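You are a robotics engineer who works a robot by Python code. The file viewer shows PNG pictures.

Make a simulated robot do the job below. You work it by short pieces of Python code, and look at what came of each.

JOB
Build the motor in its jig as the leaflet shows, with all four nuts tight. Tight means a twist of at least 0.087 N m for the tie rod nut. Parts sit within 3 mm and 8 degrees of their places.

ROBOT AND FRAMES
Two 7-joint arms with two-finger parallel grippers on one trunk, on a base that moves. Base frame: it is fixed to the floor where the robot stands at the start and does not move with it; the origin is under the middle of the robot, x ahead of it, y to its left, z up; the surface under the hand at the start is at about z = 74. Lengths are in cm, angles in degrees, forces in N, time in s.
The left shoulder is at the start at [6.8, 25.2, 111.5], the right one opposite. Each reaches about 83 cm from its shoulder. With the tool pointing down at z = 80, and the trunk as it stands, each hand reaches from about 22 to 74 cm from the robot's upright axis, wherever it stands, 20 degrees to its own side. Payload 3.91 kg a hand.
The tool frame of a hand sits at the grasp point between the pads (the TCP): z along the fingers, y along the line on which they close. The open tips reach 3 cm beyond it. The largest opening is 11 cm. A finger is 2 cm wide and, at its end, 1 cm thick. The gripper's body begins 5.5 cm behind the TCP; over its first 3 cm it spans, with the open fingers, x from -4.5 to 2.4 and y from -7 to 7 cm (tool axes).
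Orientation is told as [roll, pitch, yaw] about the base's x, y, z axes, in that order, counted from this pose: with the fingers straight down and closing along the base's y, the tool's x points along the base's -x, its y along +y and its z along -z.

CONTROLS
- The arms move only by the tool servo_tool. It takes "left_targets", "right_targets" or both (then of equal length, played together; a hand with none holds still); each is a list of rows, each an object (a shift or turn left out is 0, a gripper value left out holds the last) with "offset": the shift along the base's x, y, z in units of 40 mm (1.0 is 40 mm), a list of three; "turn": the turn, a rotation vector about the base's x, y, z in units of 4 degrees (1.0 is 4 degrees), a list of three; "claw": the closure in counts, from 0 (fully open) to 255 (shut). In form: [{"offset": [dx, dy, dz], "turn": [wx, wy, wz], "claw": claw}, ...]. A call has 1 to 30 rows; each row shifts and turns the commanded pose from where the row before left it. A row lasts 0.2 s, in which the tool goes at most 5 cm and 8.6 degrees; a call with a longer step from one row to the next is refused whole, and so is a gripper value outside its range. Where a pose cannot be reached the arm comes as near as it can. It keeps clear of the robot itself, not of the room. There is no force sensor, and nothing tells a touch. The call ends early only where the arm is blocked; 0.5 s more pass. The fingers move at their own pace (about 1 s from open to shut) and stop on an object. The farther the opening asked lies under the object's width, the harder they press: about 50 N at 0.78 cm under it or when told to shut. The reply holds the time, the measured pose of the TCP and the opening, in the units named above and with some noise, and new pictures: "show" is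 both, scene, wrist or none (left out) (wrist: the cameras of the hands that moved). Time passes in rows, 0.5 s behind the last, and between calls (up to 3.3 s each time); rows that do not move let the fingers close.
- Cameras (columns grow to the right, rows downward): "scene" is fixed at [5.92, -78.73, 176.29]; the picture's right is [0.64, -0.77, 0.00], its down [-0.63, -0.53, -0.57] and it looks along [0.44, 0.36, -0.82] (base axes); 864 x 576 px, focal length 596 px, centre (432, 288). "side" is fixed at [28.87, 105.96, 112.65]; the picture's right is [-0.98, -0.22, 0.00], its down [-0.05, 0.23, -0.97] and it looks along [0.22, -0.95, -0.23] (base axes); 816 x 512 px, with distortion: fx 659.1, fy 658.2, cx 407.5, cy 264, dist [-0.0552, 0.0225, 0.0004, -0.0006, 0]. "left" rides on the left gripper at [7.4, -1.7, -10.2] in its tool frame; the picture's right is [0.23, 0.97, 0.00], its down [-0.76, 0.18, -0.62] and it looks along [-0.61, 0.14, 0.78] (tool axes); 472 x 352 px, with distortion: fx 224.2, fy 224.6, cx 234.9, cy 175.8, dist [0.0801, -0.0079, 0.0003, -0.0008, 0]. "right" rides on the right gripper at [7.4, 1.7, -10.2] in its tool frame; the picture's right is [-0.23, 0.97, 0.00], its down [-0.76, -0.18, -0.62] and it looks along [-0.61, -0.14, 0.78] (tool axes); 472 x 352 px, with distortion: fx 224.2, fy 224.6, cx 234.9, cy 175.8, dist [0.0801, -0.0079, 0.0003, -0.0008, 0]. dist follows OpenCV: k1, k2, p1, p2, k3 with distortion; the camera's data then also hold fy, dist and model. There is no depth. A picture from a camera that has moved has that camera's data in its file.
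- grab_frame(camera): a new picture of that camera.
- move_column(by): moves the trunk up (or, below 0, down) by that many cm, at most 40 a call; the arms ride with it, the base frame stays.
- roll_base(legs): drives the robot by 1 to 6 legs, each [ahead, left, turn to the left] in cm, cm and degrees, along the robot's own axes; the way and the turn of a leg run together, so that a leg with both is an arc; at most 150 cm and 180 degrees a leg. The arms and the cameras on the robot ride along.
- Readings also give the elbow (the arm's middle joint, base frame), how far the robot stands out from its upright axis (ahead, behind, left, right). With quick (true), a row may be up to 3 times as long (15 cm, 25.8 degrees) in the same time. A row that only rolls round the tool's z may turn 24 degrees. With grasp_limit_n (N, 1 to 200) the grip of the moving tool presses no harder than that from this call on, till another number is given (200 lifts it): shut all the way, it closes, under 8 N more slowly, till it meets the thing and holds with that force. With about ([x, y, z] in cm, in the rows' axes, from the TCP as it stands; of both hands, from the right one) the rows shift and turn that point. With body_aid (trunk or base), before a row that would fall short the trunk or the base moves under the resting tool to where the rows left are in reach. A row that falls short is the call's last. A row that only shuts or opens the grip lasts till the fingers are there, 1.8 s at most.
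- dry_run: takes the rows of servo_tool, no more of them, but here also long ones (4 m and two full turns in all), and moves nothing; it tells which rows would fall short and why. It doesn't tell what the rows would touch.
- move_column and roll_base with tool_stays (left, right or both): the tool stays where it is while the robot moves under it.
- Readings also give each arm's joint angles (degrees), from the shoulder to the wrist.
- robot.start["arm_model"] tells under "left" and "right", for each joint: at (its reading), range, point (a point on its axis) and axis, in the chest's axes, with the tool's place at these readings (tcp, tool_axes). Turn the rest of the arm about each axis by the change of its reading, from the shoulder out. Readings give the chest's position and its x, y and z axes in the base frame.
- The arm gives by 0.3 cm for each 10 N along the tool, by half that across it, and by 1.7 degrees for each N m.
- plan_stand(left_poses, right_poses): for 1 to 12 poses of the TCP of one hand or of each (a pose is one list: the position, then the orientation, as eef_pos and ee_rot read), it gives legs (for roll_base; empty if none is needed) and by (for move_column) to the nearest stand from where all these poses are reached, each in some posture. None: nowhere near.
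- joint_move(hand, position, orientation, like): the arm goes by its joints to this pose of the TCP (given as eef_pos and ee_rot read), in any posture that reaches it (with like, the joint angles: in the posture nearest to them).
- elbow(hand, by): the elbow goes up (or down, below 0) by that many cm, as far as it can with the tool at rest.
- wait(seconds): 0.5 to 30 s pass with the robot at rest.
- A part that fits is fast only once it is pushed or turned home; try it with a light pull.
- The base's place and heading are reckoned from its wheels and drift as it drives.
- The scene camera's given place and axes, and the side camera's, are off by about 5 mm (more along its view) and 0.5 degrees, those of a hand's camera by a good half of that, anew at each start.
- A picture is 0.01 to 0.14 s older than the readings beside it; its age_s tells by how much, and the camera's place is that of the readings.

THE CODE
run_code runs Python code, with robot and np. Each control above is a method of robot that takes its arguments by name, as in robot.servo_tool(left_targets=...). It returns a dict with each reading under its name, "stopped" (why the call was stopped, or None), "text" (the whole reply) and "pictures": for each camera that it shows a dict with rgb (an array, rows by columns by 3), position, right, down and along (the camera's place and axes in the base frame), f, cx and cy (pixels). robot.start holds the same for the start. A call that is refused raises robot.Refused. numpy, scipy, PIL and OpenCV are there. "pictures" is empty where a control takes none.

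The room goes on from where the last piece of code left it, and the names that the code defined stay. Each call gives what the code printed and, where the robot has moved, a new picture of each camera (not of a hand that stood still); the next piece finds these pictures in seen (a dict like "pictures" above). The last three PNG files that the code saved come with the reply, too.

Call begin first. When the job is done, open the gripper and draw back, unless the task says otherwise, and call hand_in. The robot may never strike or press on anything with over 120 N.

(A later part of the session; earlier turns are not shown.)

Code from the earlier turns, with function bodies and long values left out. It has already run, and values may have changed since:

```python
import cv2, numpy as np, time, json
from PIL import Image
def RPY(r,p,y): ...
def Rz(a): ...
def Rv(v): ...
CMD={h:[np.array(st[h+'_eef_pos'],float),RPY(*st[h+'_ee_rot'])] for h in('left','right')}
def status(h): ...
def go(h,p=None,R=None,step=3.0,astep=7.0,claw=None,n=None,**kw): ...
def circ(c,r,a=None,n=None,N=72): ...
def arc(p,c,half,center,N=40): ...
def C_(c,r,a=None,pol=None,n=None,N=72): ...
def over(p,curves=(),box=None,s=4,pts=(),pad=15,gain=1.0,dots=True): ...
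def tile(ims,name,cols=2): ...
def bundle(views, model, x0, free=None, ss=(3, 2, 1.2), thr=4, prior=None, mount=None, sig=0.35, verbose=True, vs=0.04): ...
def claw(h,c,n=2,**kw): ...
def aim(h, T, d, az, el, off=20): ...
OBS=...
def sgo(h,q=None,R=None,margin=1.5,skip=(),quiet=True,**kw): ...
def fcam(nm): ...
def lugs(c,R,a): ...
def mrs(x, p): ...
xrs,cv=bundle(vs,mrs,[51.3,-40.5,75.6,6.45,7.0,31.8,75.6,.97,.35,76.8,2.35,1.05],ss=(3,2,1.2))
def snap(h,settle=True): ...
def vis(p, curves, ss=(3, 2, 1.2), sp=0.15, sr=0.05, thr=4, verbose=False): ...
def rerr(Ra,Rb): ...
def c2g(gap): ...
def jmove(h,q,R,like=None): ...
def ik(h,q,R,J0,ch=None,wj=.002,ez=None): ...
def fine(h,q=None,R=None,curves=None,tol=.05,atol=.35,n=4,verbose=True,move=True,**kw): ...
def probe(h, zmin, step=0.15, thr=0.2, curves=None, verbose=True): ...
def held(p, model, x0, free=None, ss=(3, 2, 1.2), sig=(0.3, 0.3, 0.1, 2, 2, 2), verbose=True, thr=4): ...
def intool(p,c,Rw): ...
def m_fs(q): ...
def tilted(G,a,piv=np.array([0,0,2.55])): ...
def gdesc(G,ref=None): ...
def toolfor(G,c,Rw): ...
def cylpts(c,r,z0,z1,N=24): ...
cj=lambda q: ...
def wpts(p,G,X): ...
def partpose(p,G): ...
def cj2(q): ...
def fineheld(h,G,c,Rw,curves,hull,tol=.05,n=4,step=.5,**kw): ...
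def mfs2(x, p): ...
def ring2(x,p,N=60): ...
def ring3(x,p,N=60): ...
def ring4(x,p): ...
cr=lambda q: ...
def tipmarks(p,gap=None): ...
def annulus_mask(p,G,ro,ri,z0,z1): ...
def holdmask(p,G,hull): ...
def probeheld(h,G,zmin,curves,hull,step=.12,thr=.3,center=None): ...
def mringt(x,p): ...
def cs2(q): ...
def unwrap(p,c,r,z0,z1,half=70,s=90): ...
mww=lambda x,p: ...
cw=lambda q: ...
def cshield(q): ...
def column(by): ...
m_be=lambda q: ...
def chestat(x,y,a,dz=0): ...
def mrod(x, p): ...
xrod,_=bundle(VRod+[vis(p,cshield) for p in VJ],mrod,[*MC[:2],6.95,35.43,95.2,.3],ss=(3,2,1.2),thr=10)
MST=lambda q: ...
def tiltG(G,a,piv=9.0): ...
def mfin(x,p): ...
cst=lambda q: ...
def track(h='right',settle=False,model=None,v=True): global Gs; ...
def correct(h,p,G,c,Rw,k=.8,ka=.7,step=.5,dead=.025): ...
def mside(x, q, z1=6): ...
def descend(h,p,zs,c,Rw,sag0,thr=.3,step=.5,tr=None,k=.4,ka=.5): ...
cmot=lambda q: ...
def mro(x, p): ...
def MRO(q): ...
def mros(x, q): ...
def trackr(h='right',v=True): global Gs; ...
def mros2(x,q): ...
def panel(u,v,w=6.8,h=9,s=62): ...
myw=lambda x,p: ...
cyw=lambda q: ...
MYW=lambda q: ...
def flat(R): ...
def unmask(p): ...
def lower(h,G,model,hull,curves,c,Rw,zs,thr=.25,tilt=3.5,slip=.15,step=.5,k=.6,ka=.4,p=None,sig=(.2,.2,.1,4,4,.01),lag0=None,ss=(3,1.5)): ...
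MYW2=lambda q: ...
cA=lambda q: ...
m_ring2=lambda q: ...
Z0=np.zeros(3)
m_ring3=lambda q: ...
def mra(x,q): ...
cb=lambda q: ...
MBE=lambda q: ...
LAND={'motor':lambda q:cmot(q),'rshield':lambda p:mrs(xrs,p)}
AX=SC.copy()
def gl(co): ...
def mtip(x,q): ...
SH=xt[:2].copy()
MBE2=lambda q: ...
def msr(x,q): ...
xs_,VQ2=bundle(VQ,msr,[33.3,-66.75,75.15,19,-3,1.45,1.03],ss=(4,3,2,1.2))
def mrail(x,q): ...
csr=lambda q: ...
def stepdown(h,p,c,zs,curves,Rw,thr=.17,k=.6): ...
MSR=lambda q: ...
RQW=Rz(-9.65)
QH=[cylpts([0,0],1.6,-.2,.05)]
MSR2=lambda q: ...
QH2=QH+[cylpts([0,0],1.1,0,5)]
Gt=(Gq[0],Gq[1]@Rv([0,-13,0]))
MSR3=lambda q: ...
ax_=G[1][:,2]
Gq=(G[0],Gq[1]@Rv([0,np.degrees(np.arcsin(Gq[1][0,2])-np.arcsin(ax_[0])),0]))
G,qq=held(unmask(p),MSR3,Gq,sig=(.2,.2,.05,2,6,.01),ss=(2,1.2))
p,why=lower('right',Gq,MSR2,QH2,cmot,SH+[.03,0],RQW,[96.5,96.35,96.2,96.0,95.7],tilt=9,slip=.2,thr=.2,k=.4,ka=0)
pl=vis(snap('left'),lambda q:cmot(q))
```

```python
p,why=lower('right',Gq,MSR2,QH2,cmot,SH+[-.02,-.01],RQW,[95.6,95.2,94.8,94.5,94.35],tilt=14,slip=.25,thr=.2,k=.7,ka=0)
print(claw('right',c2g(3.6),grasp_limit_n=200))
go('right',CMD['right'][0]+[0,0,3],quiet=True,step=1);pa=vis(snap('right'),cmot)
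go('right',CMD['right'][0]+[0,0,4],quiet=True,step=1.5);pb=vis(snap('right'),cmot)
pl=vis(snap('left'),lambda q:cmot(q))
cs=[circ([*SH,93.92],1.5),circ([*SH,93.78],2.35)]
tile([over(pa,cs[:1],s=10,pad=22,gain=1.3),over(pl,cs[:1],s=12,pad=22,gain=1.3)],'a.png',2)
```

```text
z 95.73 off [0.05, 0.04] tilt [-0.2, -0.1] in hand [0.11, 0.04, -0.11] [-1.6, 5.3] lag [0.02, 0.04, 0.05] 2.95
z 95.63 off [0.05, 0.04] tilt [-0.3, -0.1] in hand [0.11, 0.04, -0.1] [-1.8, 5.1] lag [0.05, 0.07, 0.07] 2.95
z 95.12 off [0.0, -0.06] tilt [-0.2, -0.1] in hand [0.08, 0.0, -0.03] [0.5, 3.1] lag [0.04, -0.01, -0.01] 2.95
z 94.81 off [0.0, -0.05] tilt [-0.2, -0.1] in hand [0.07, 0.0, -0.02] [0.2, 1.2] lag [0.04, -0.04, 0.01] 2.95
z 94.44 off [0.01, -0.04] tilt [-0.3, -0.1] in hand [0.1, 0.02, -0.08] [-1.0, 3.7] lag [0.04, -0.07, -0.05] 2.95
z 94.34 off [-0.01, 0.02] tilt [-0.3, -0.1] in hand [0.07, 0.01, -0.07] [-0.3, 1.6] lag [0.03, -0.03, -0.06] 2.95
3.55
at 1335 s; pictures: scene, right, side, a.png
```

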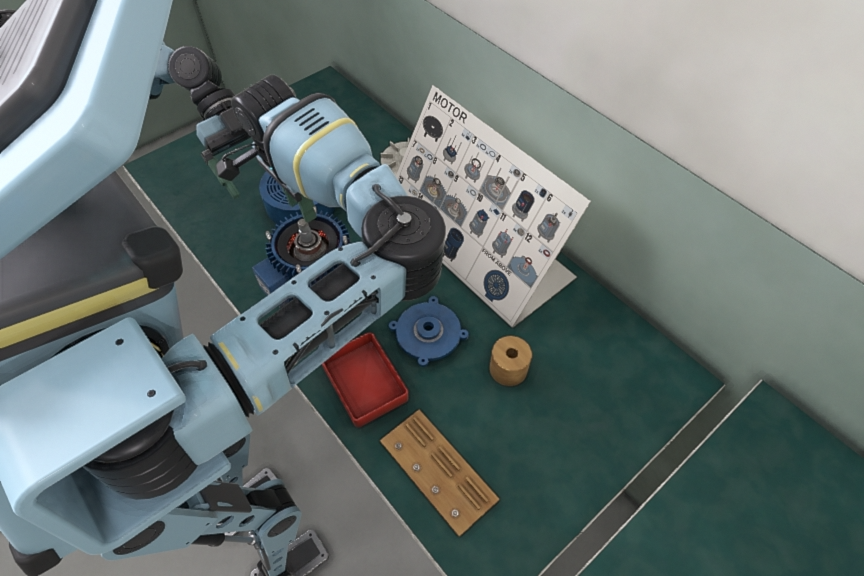

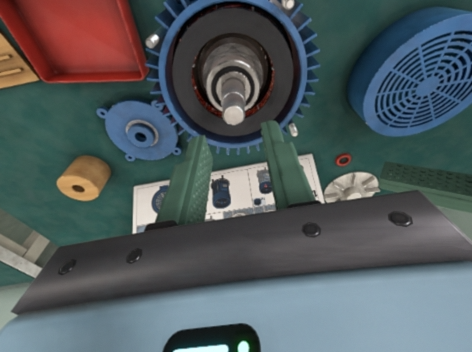

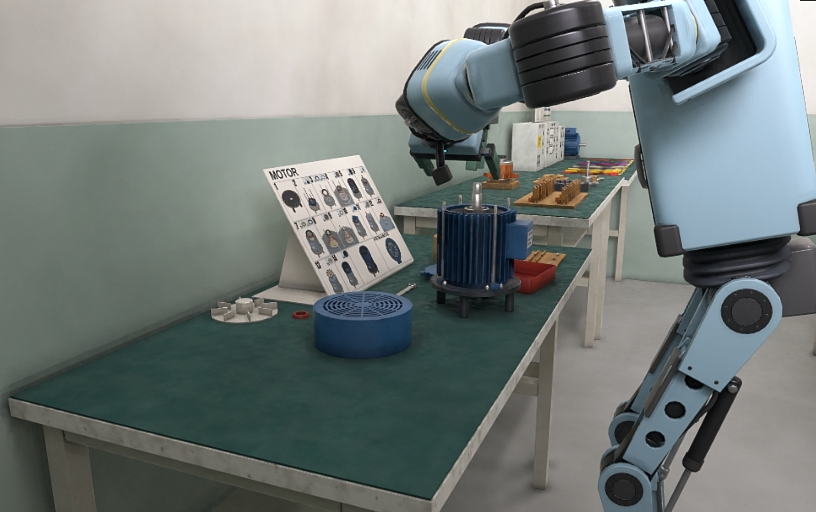

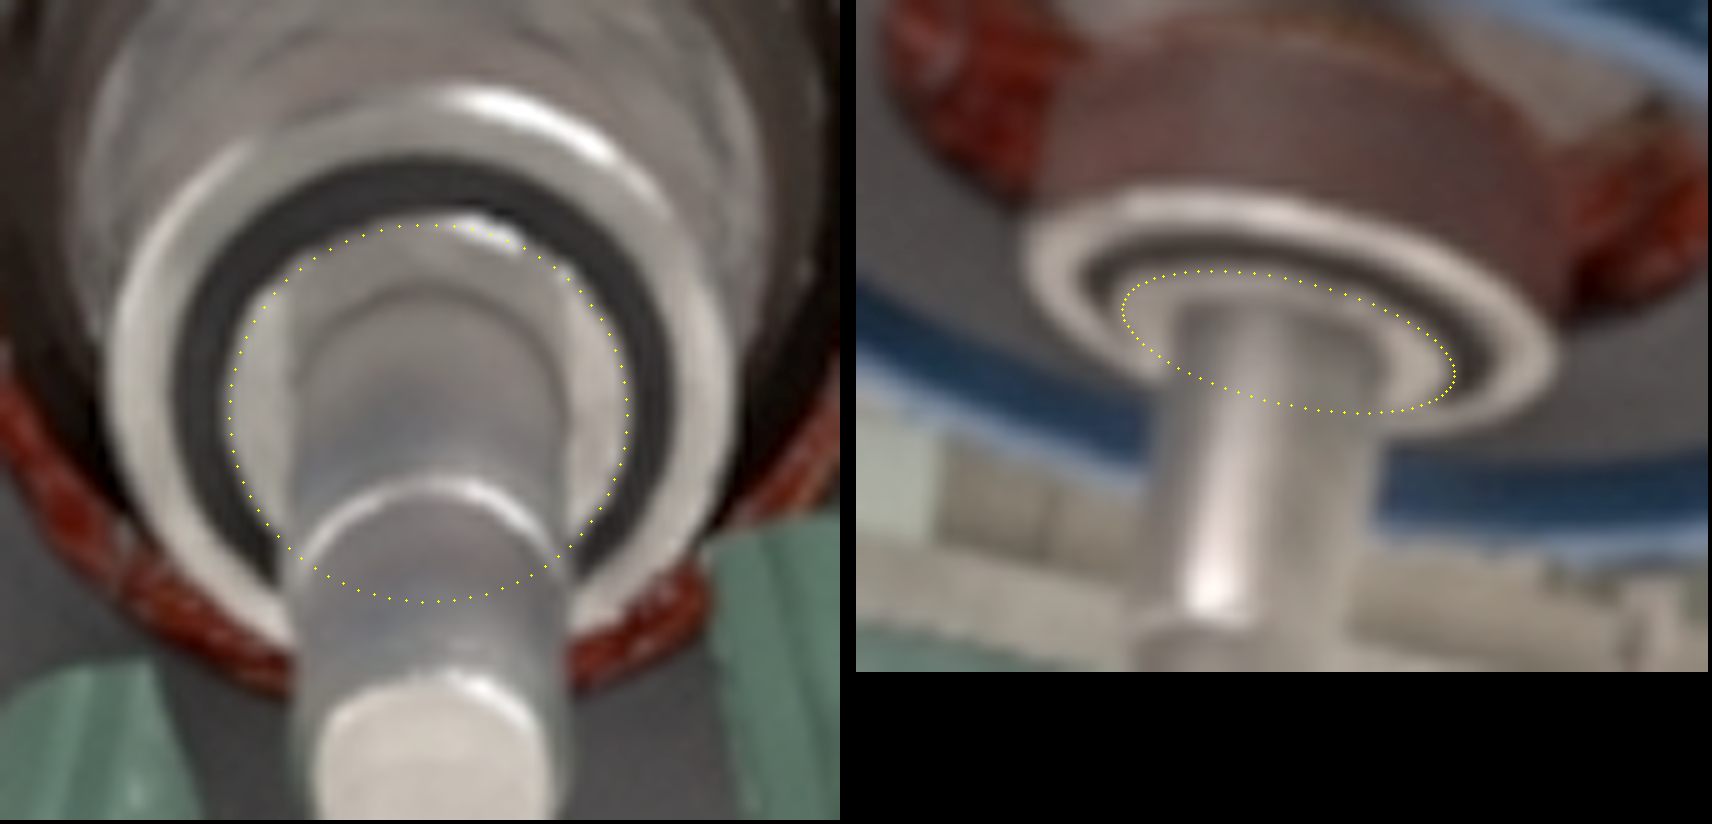

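```python
ql,Rl=aim('left',[*AX,95],28,-100,14);sgo('left',ql,Rl)
sgo('right',[45,-32,104],[0,0,-10]);claw('right',c2g(7))
VRS=[]
for q,R in [([51.2,-42,92],[0,0,0]),([51.2,-40.5,84],[0,0,45]),([51.2,-40.5,84],[0,0,78]),([51.2,-40.5,82],[0,0,-13])]:
    try: sgo('right',q,R)
    except RuntimeError as e: print(e);continue
    VRS.append(snap('right'))
status('right')
xrs2,VRS=bundle(VRS,mrs,xrs,ss=(3,2,1.2))
tile([over(p,mrs(xrs2,p),box=(130,0,340,200),s=4) for p in VRS],'a.png',2)
pl=snap('left');f=fcam('side')
```

```text
right pos [ 51.21 -40.51  81.91] rpy [ -0.1   0.2 -12.8] gap 6.95 err [ 0.01 -0.01 -0.09] [-0.05  0.22  0.31] J [81.3, 24.8, -93.7, 81.7, 70.4, -74.3, 63.2] t 1348.0
fit [51.254, -40.449, 75.592, 6.469, 7.016, 31.71, 75.713, 0.953, 0.342, 76.915, 2.442, 1.051] 
 sd [0.03, 0.022, 0.076, 0.024, 0.026, 0.03, 0.075, 0.004, 0.003, 0.071, 0.01, 0.005] n [174, 164, 156, 150] mad px 0.168 view corr [0.016, 0.024, 0.031, 0.004, 0.001, 0.006]
at 1348 s; pictures: scene, right, left, side, a.png
```

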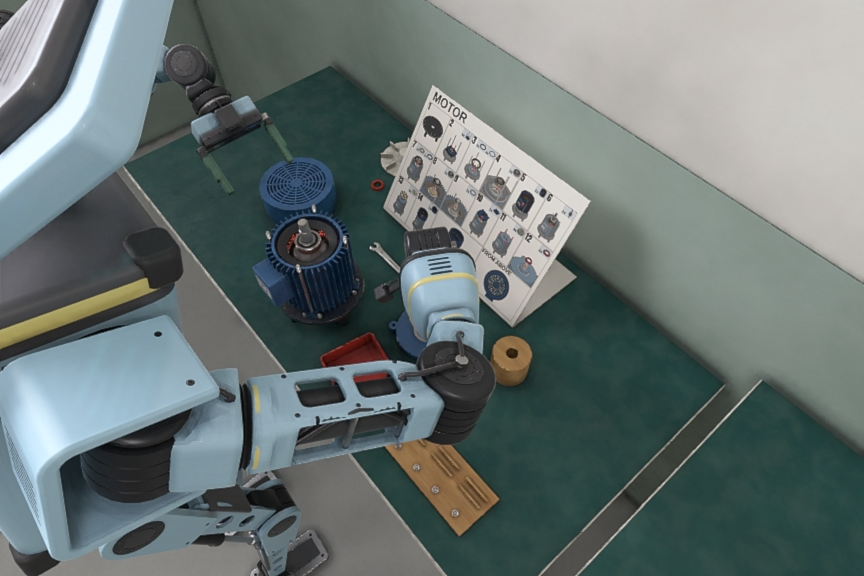

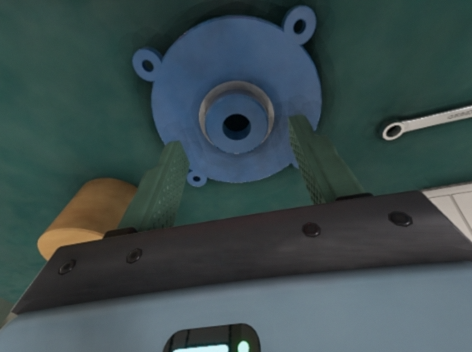

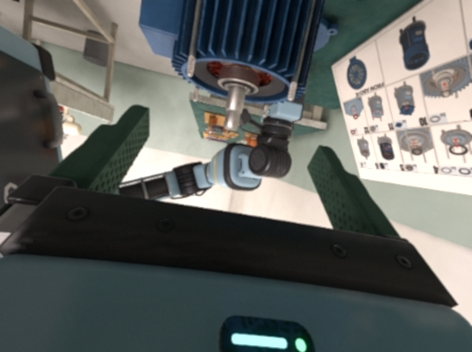

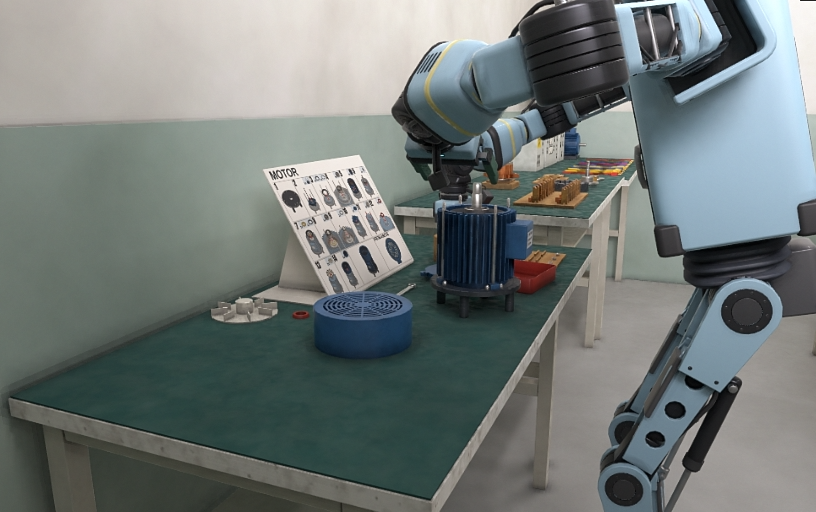

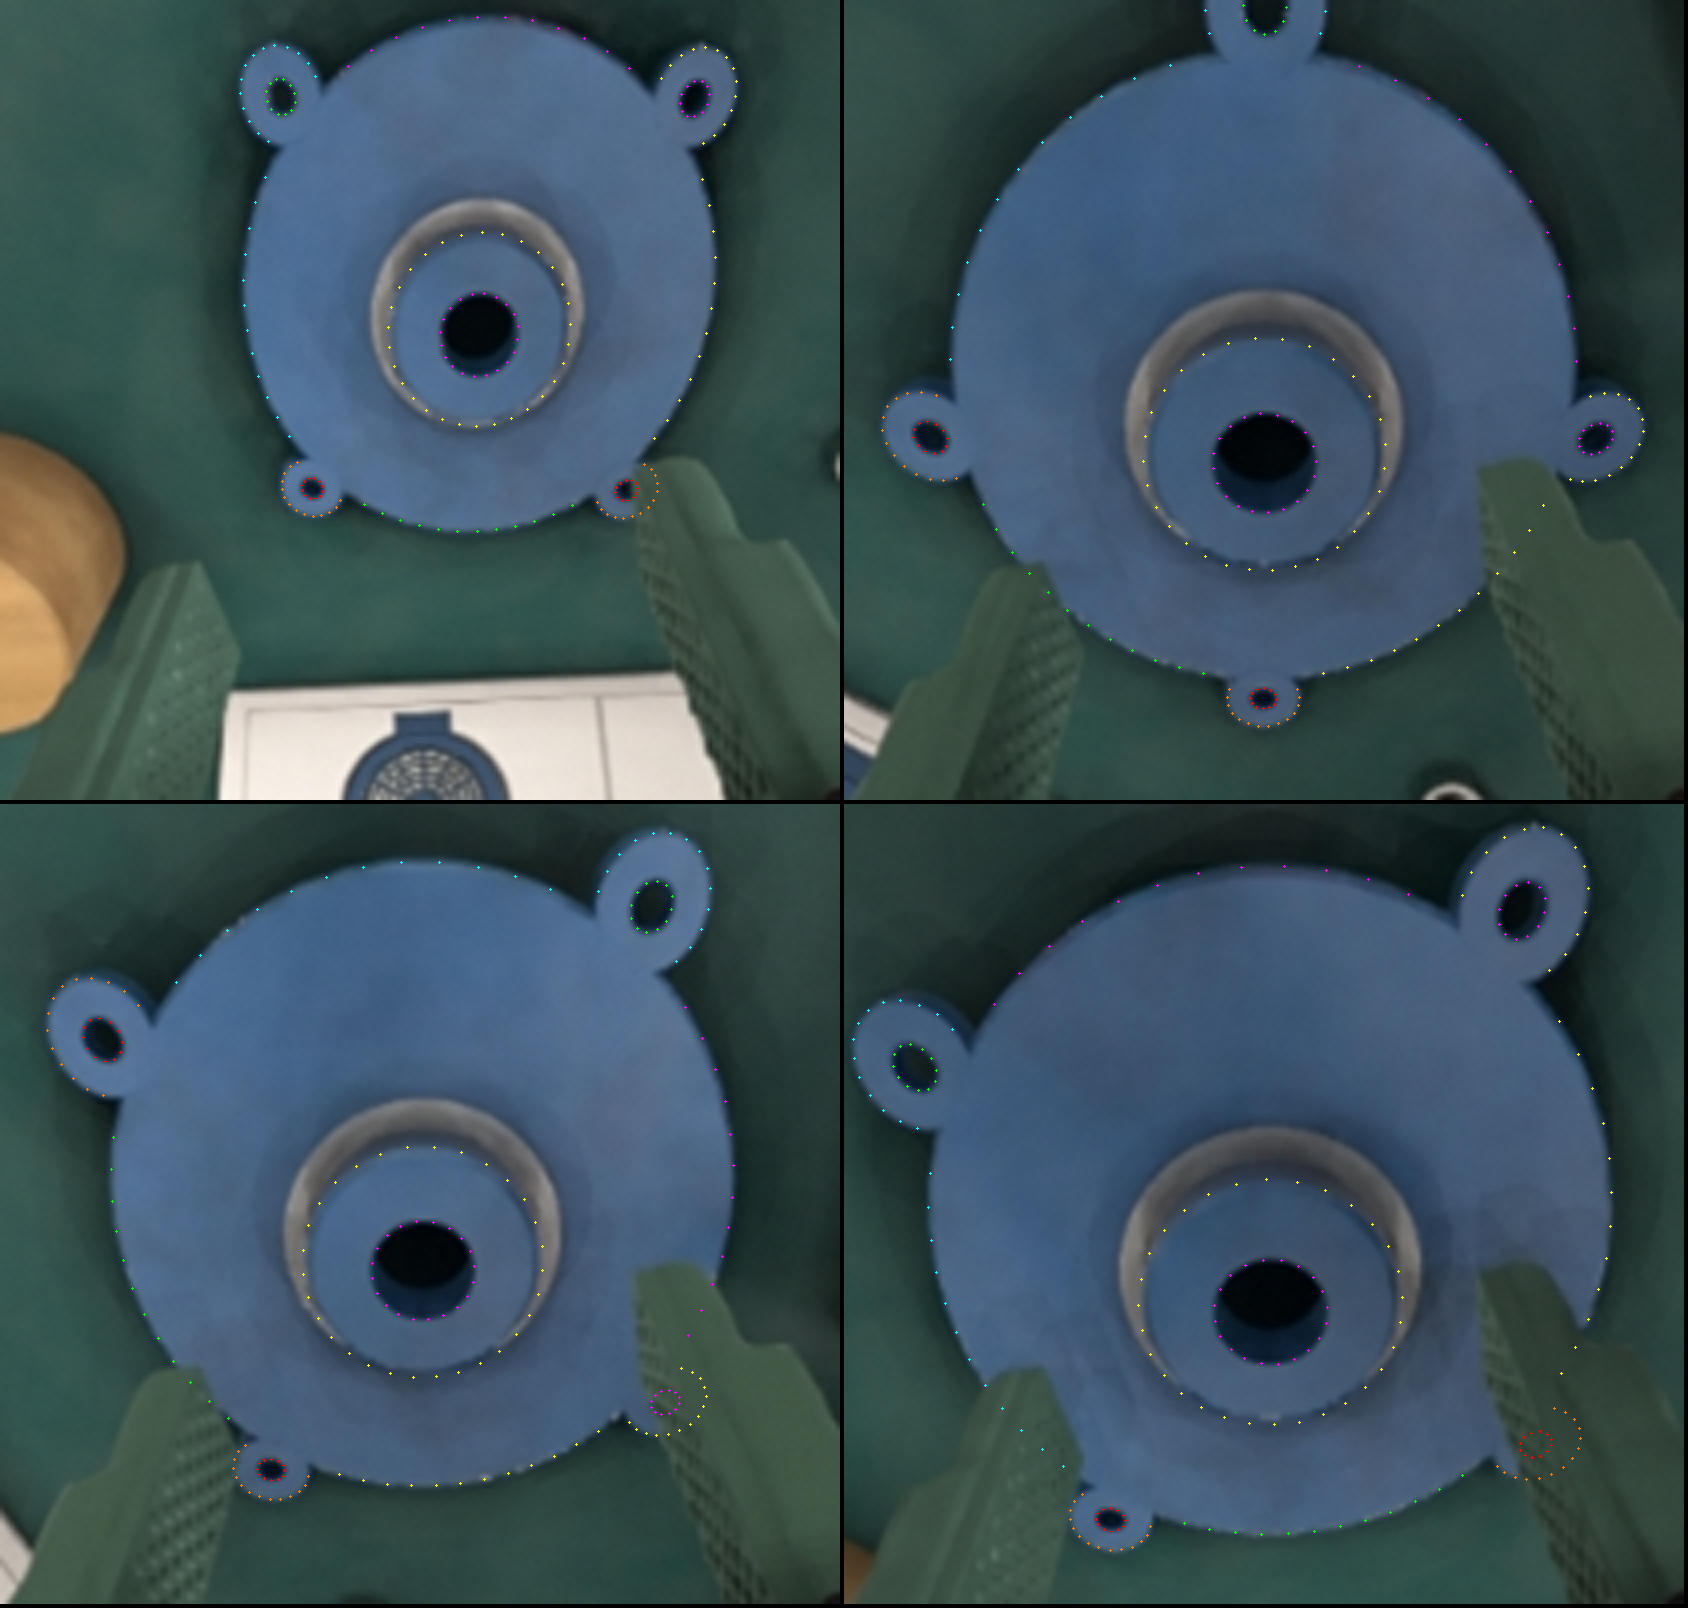

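```python
x0=xrs2.copy();x0[4]=6.945;x0[2]+=.2;x0[6]+=.2;x0[9]+=.2
xrs2,VRS=bundle(VRS,mrs,x0,free=[0,1,2,3,5,6,7,8,9,10,11],ss=(2,1.2))
crs=lambda q:mrs(xrs2,q)
RRS=RPY(0,0,-13.3)
claw('right',c2g(5.6))
p=fine('right',[*xrs2[:2],80.5],RRS,curves=crs,step=.7)
p=fine('right',[*xrs2[:2],xrs2[2]+3.03+.28],RRS,curves=crs,step=.4,tol=.04,n=3);p0=p
print(claw('right',c2g(5.05)));print(claw('right',255,n=2,grasp_limit_n=12));print(claw('right',255,n=2,grasp_limit_n=200))
xl=np.array(xrs2);xl[:2]=0;xl[5]=45;xl[[2,6,9]]-=xrs2[6]
def MRS(q):
    m_=mrs(xl,q);return m_[:-2]+m_[-1:]
p=snap('right');G0=intool(p0,[*xrs2[:2],xrs2[6]],Rz(xrs2[5]-45));G,q=held(unmask(p),MRS,G0,sig=(.2,.2,.1,1,1,1));gdesc(G0);gdesc(G)
go('right',CMD['right'][0]+[0,0,1.5],step=.4,quiet=True);go('right',CMD['right'][0]+[0,0,4],step=1,quiet=True)
p=snap('right');Gr,q=held(unmask(p),MRS,G,sig=(.2,.2,.1,1,1,1));gdesc(Gr);status('right')
tile([over(q,MRS(q),box=(110,0,360,220),s=5)],'a.png',1)
```

```text
fit [51.193, -40.469, 75.791, 6.405, 6.945, 31.71, 75.912, 0.944, 0.338, 77.101, 2.419, 1.04] 
 sd [0.021, 0.02, 0.025, 0.005, 0.03, 0.022, 0.003, 0.003, 0.024, 0.005, 0.004] n [175, 164, 156, 150] mad px 0.179 view corr [0.022, 0.059, 0.027, 0.004, 0.003, 0.005]
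fine right [ 51.19 -40.47  80.5 ] err [-0.003, -0.004, 0.016] [-0.06  0.16  0.14] it 1 mad 0.18 n 139 [80.8, 23.9, -95.0, 80.0, 70.3, -72.5, 63.4] [30.25, -60.8, 109.69]
fine right [ 51.19 -40.47  79.1 ] err [-0.032, 0.032, -0.035] [-0.08  0.18  0.1 ] it 3 mad 0.21 n 133 [79.4, 23.1, -95.2, 78.0, 69.4, -71.2, 62.7] [30.45, -60.46, 109.07]
5.07
4.73
4.68
held t [0.025, 0.024, 3.182] rot vs nominal [ 0.07 -0.06  0.  ] n 115 mad 0.21
  t [-0.046, -0.017, 3.155] axis in tool [0.15, -0.12] lug az -179.91
  t [0.025, 0.024, 3.182] axis in tool [0.22, -0.18] lug az -179.91
held t [0.024, 0.023, 3.196] rot vs nominal [ 0.02 -0.15 -0.05] n 105 mad 0.32
  t [0.024, 0.023, 3.196] axis in tool [0.37, -0.21] lug az -179.86
right pos [ 51.14 -40.37  84.6 ] rpy [  0.    0.2 -13.3] gap 4.68 err [-0.04  0.08  0.02] [0.05 0.19 0.11] J [84.1, 25.7, -93.6, 84.6, 72.4, -76.4, 64.9] t 1362.6
at 1363 s; pictures: scene, right, side, a.png
```

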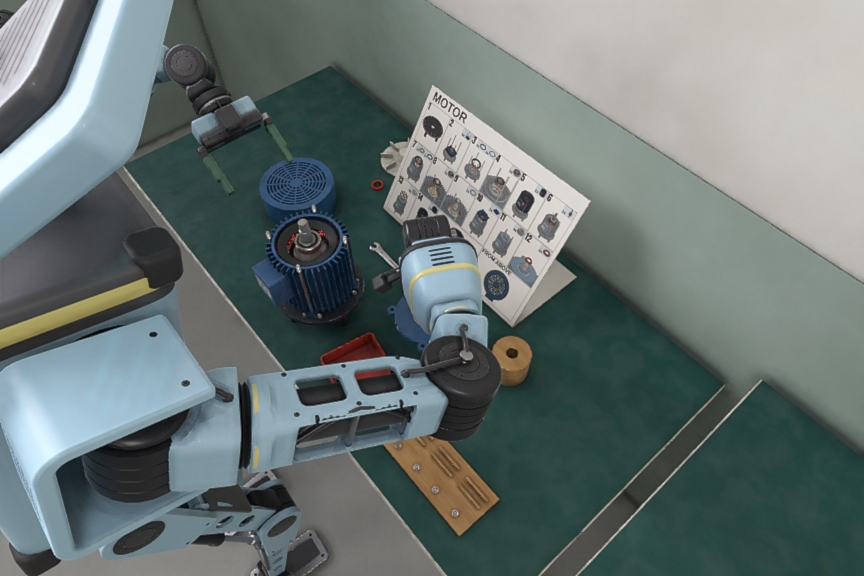

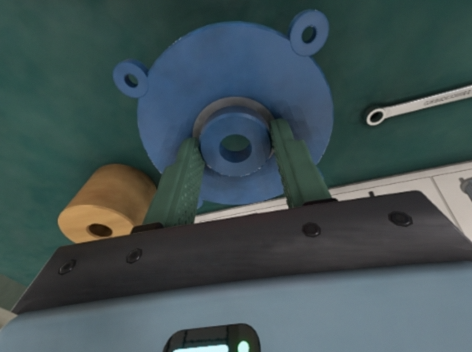

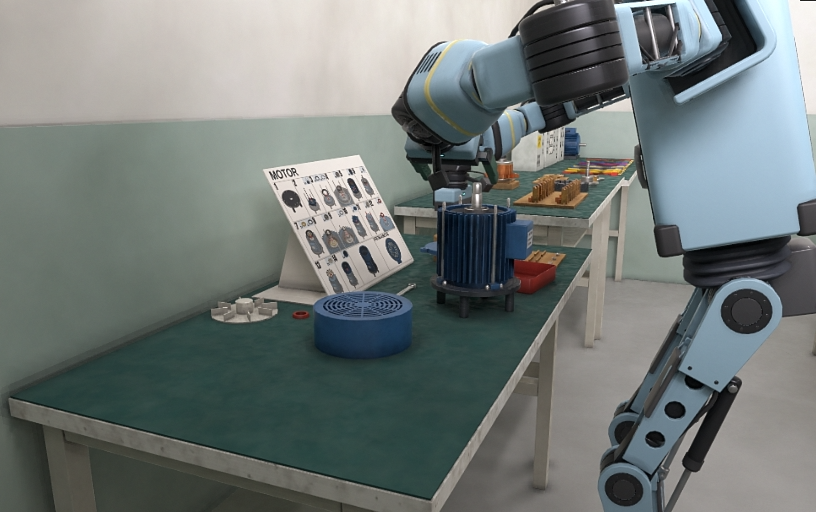

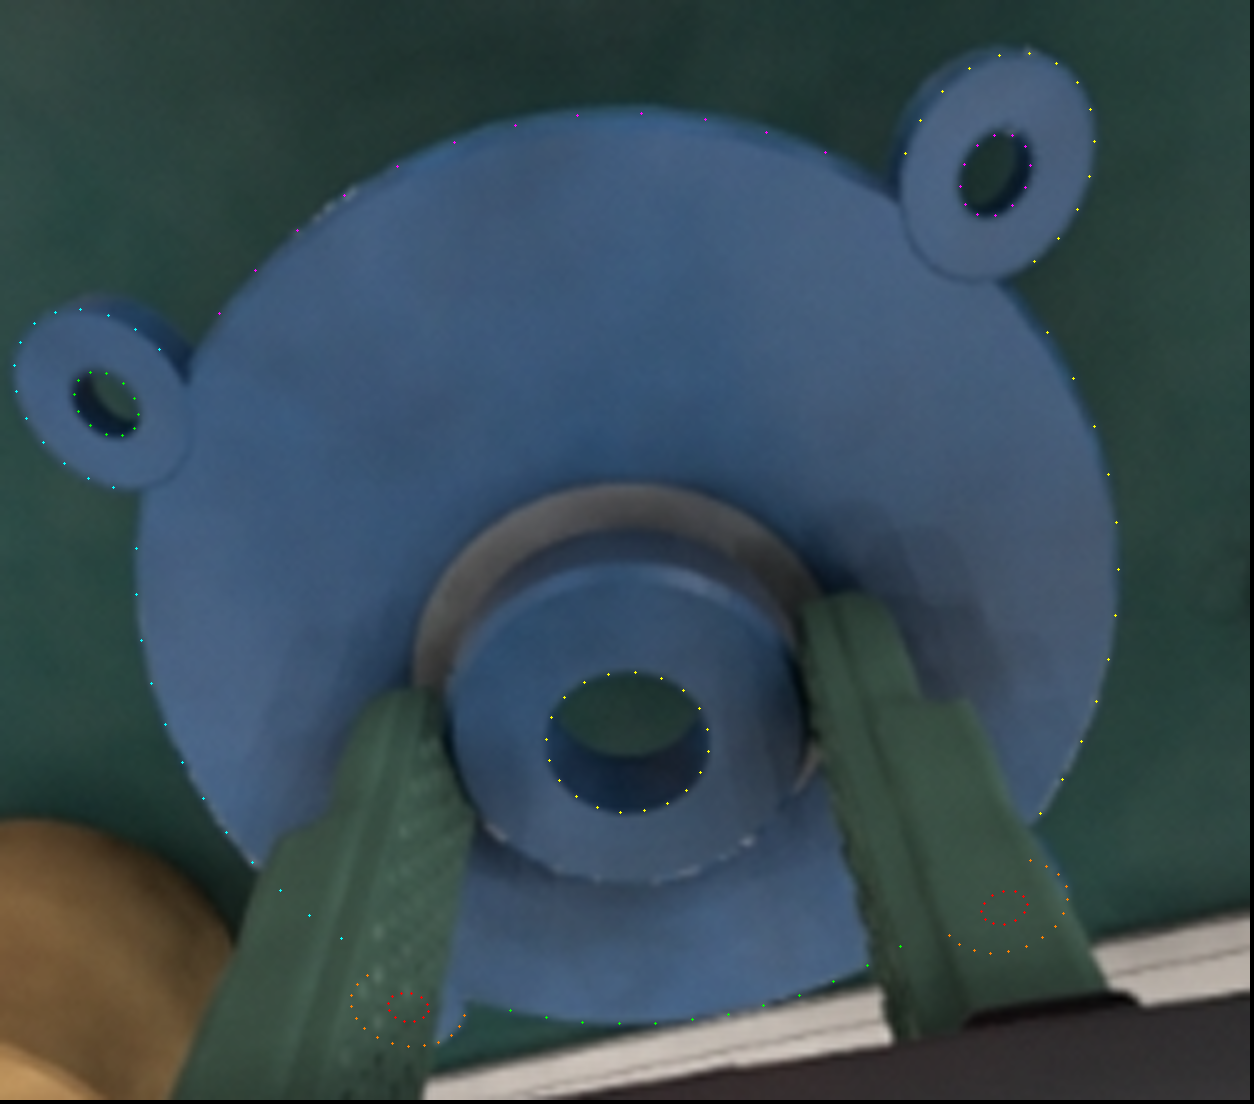

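```python
OBS.pop('rshield');LAND.pop('rshield')
Gr=(np.array([.02,.023,3.19]),RRS.T@Rz(xrs2[5]-45+.05)@Rv([0,0,0]));gdesc(Gr)
RSW=Rz(35.33-45)
SHULL=[cylpts([0,0],6.5,-1.9,0),cylpts([0,0],2.5,0,1.3)]+[cylpts(l,1.05,-1.05,0.02,12) for l in lugs([0,0,0],6.945,45)]
sgo('right',[51.2,-40.4,105.2],RRS,step=2.5)
q,R=toolfor(Gr,[*SH,102],RSW);sgo('right',q,R,step=2)
ql,Rl=aim('left',[*AX,95.5],25,-100,6);OBS['col']=('c',AX[0],AX[1],7.5,140);sgo('left',ql,Rl,margin=1.2);del OBS['col']
p=fineheld('right',Gr,[*SH,101.0],RSW,cmot,SHULL,tol=.05,step=.7)
pl=vis(snap('left'),lambda q:cmot(q)+mtip([*SH,98.45],q),verbose=True)
cv=[wpts(p,Gr,circ(l,.945,N=20)) for l in lugs([0,0,0],6.945,45)]+[wpts(p,Gr,circ([0,0,-1.89],2.9))]
tile([over(p,cmot(p),box=(100,0,370,200),s=3),over(pl,cv,box=(150,40,320,200),s=6,gain=1.5)],'a.png',2)
```

```text
t [0.02, 0.023, 3.19] axis in tool [0.0, 0.0] lug az 179.94
part at [43.518, -18.573, 101.009] err [-0.01, 0.0, 0.009] [-0.23  0.06  0.2 ] it 4 d [-0.06 -0.01  0.  ] mad 0.27 n 117  [100.9, 1.0, -85.6, 95.0, 86.5, -94.9, 93.3]
vis d [-0.076, -0.2, 0.043, 0.149, 0.007, -0.021] n 398 mad 0.51
at 1374 s; pictures: scene, right, left, side
```

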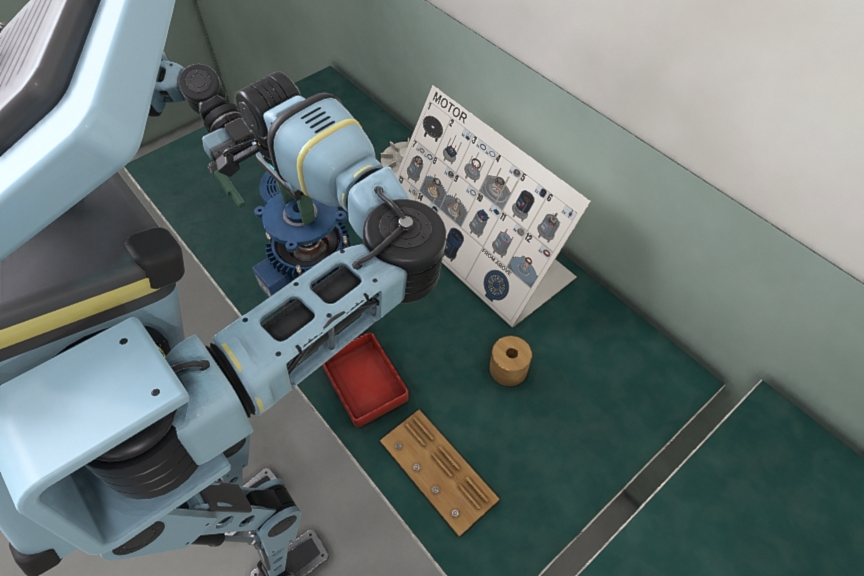

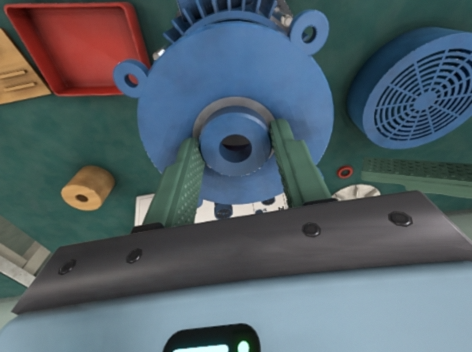

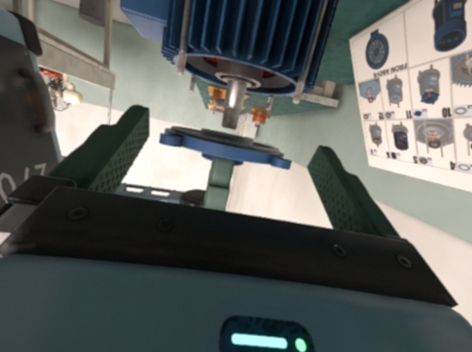

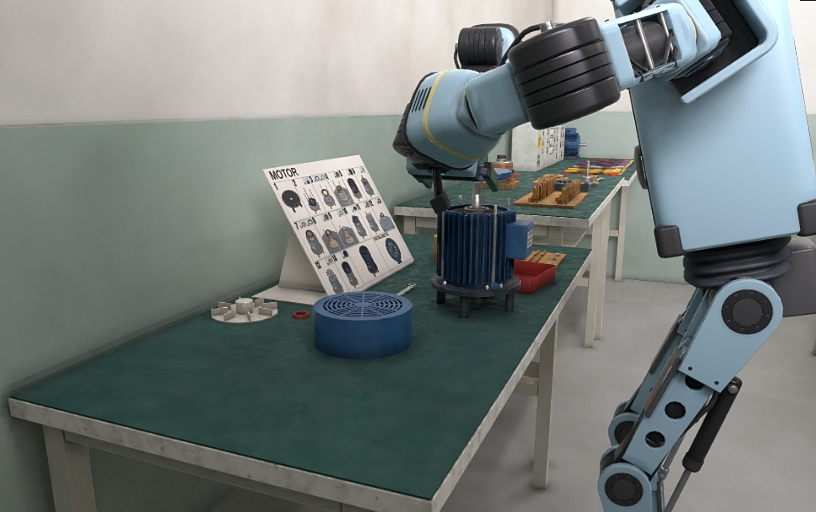

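```python
def save(im,n):
    k=min(1,1880/max(im.shape[:2]))
    Image.fromarray(im if k==1 else cv2.resize(im,None,fx=k,fy=k,interpolation=cv2.INTER_AREA)).save(n)
tile([over(pl,cv,box=(150,50,320,180),s=9,gain=1.6)],'a.png',1)
```

```text
at 1374 s; pictures: a.png
```

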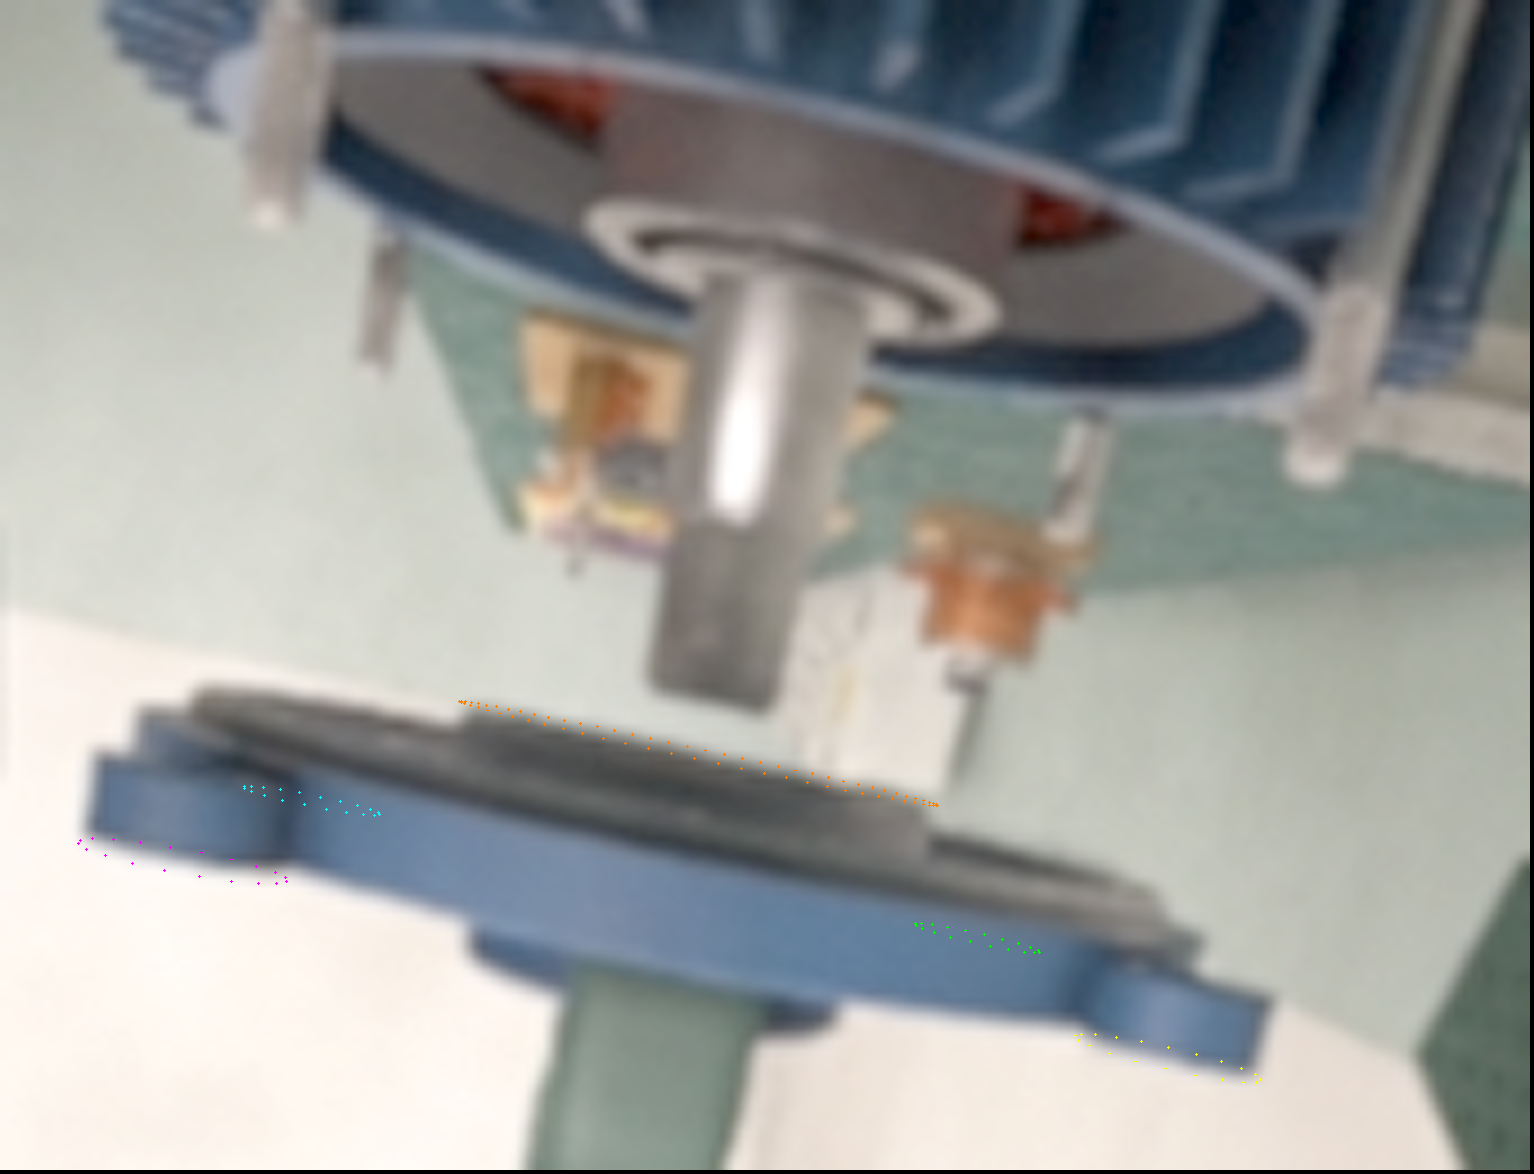

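```python
SHULL2=SHULL+[cylpts([0,0],1.1,0,5)]
MRS2=lambda q:mrs(xl,q)[:-2]
p,why=lower('right',Gr,None,SHULL2,cmot,SH-[.02,0.0],RSW,[99.8,99.0,98.5,97.8,97.2,96.95,96.75,96.55,96.38],thr=.22,k=.5,ka=.4)
G,q=held(unmask(p),MRS2,Gr,sig=(.2,.2,.1,1,1,1));gdesc(G)
print('yaw err',rerr(p['pR'],RSW))
rods=lugs([*xrod[:2],95.23],xrod[2],xrod[3])
pl=vis(snap('left'),lambda q:cmot(q))
ims=[over(p,[circ(r,.3,N=24)],s=14,pad=22,gain=1.3) for r in rods[1:3]]
tile(ims,'a.png',2);tile([over(pl,[],box=(150,50,320,160),s=9,gain=1.6)],'b.png',1)
```

```text
z 101.01 off [0.01, -0.0] tilt [0.1, 0.2] in hand [0.0, 0.0, 0.0] [0.0, 0.0] lag [0.0, 0.01, 0.0] 4.68
z 99.83 off [0.01, 0.03] tilt [0.1, 0.2] in hand [0.0, 0.0, 0.0] [0.0, 0.0] lag [-0.0, 0.05, 0.04] 4.68
z 98.88 off [0.01, -0.03] tilt [0.0, -0.2] in hand [0.0, 0.0, 0.0] [0.0, 0.0] lag [0.0, -0.02, -0.08] 4.68
z 98.53 off [-0.05, 0.05] tilt [0.0, -0.2] in hand [0.0, 0.0, 0.0] [0.0, 0.0] lag [-0.06, 0.04, -0.05] 4.68
z 97.87 off [-0.0, 0.03] tilt [0.1, -0.3] in hand [0.0, 0.0, 0.0] [0.0, 0.0] lag [-0.03, 0.04, 0.01] 4.68
z 97.23 off [-0.03, -0.04] tilt [0.1, -0.2] in hand [0.0, 0.0, 0.0] [0.0, 0.0] lag [-0.06, -0.01, 0.04] 4.68
z 97.00 off [0.06, 0.04] tilt [0.0, -0.2] in hand [0.0, 0.0, 0.0] [0.0, 0.0] lag [0.01, 0.04, 0.09] 4.68
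z 96.73 off [0.07, 0.03] tilt [0.0, -0.2] in hand [0.0, 0.0, 0.0] [0.0, 0.0] lag [0.05, 0.05, 0.07] 4.68
z 96.48 off [0.02, -0.04] tilt [0.1, -0.2] in hand [0.0, 0.0, 0.0] [0.0, 0.0] lag [0.03, -0.01, 0.0] 4.68
z 96.31 off [0.04, -0.05] tilt [0.0, -0.2] in hand [0.0, 0.0, 0.0] [0.0, 0.0] lag [0.07, -0.05, -0.07] 4.68
held t [0.024, 0.03, 3.204] rot vs nominal [ 0.08 -0.19 -0.16] n 91 mad 0.31
  t [0.024, 0.03, 3.204] axis in tool [0.19, -0.08] lug az -179.9
yaw err [ 0.25  0.05 -0.26]
at 1385 s; pictures: scene, right, side, a.png, b.png
```

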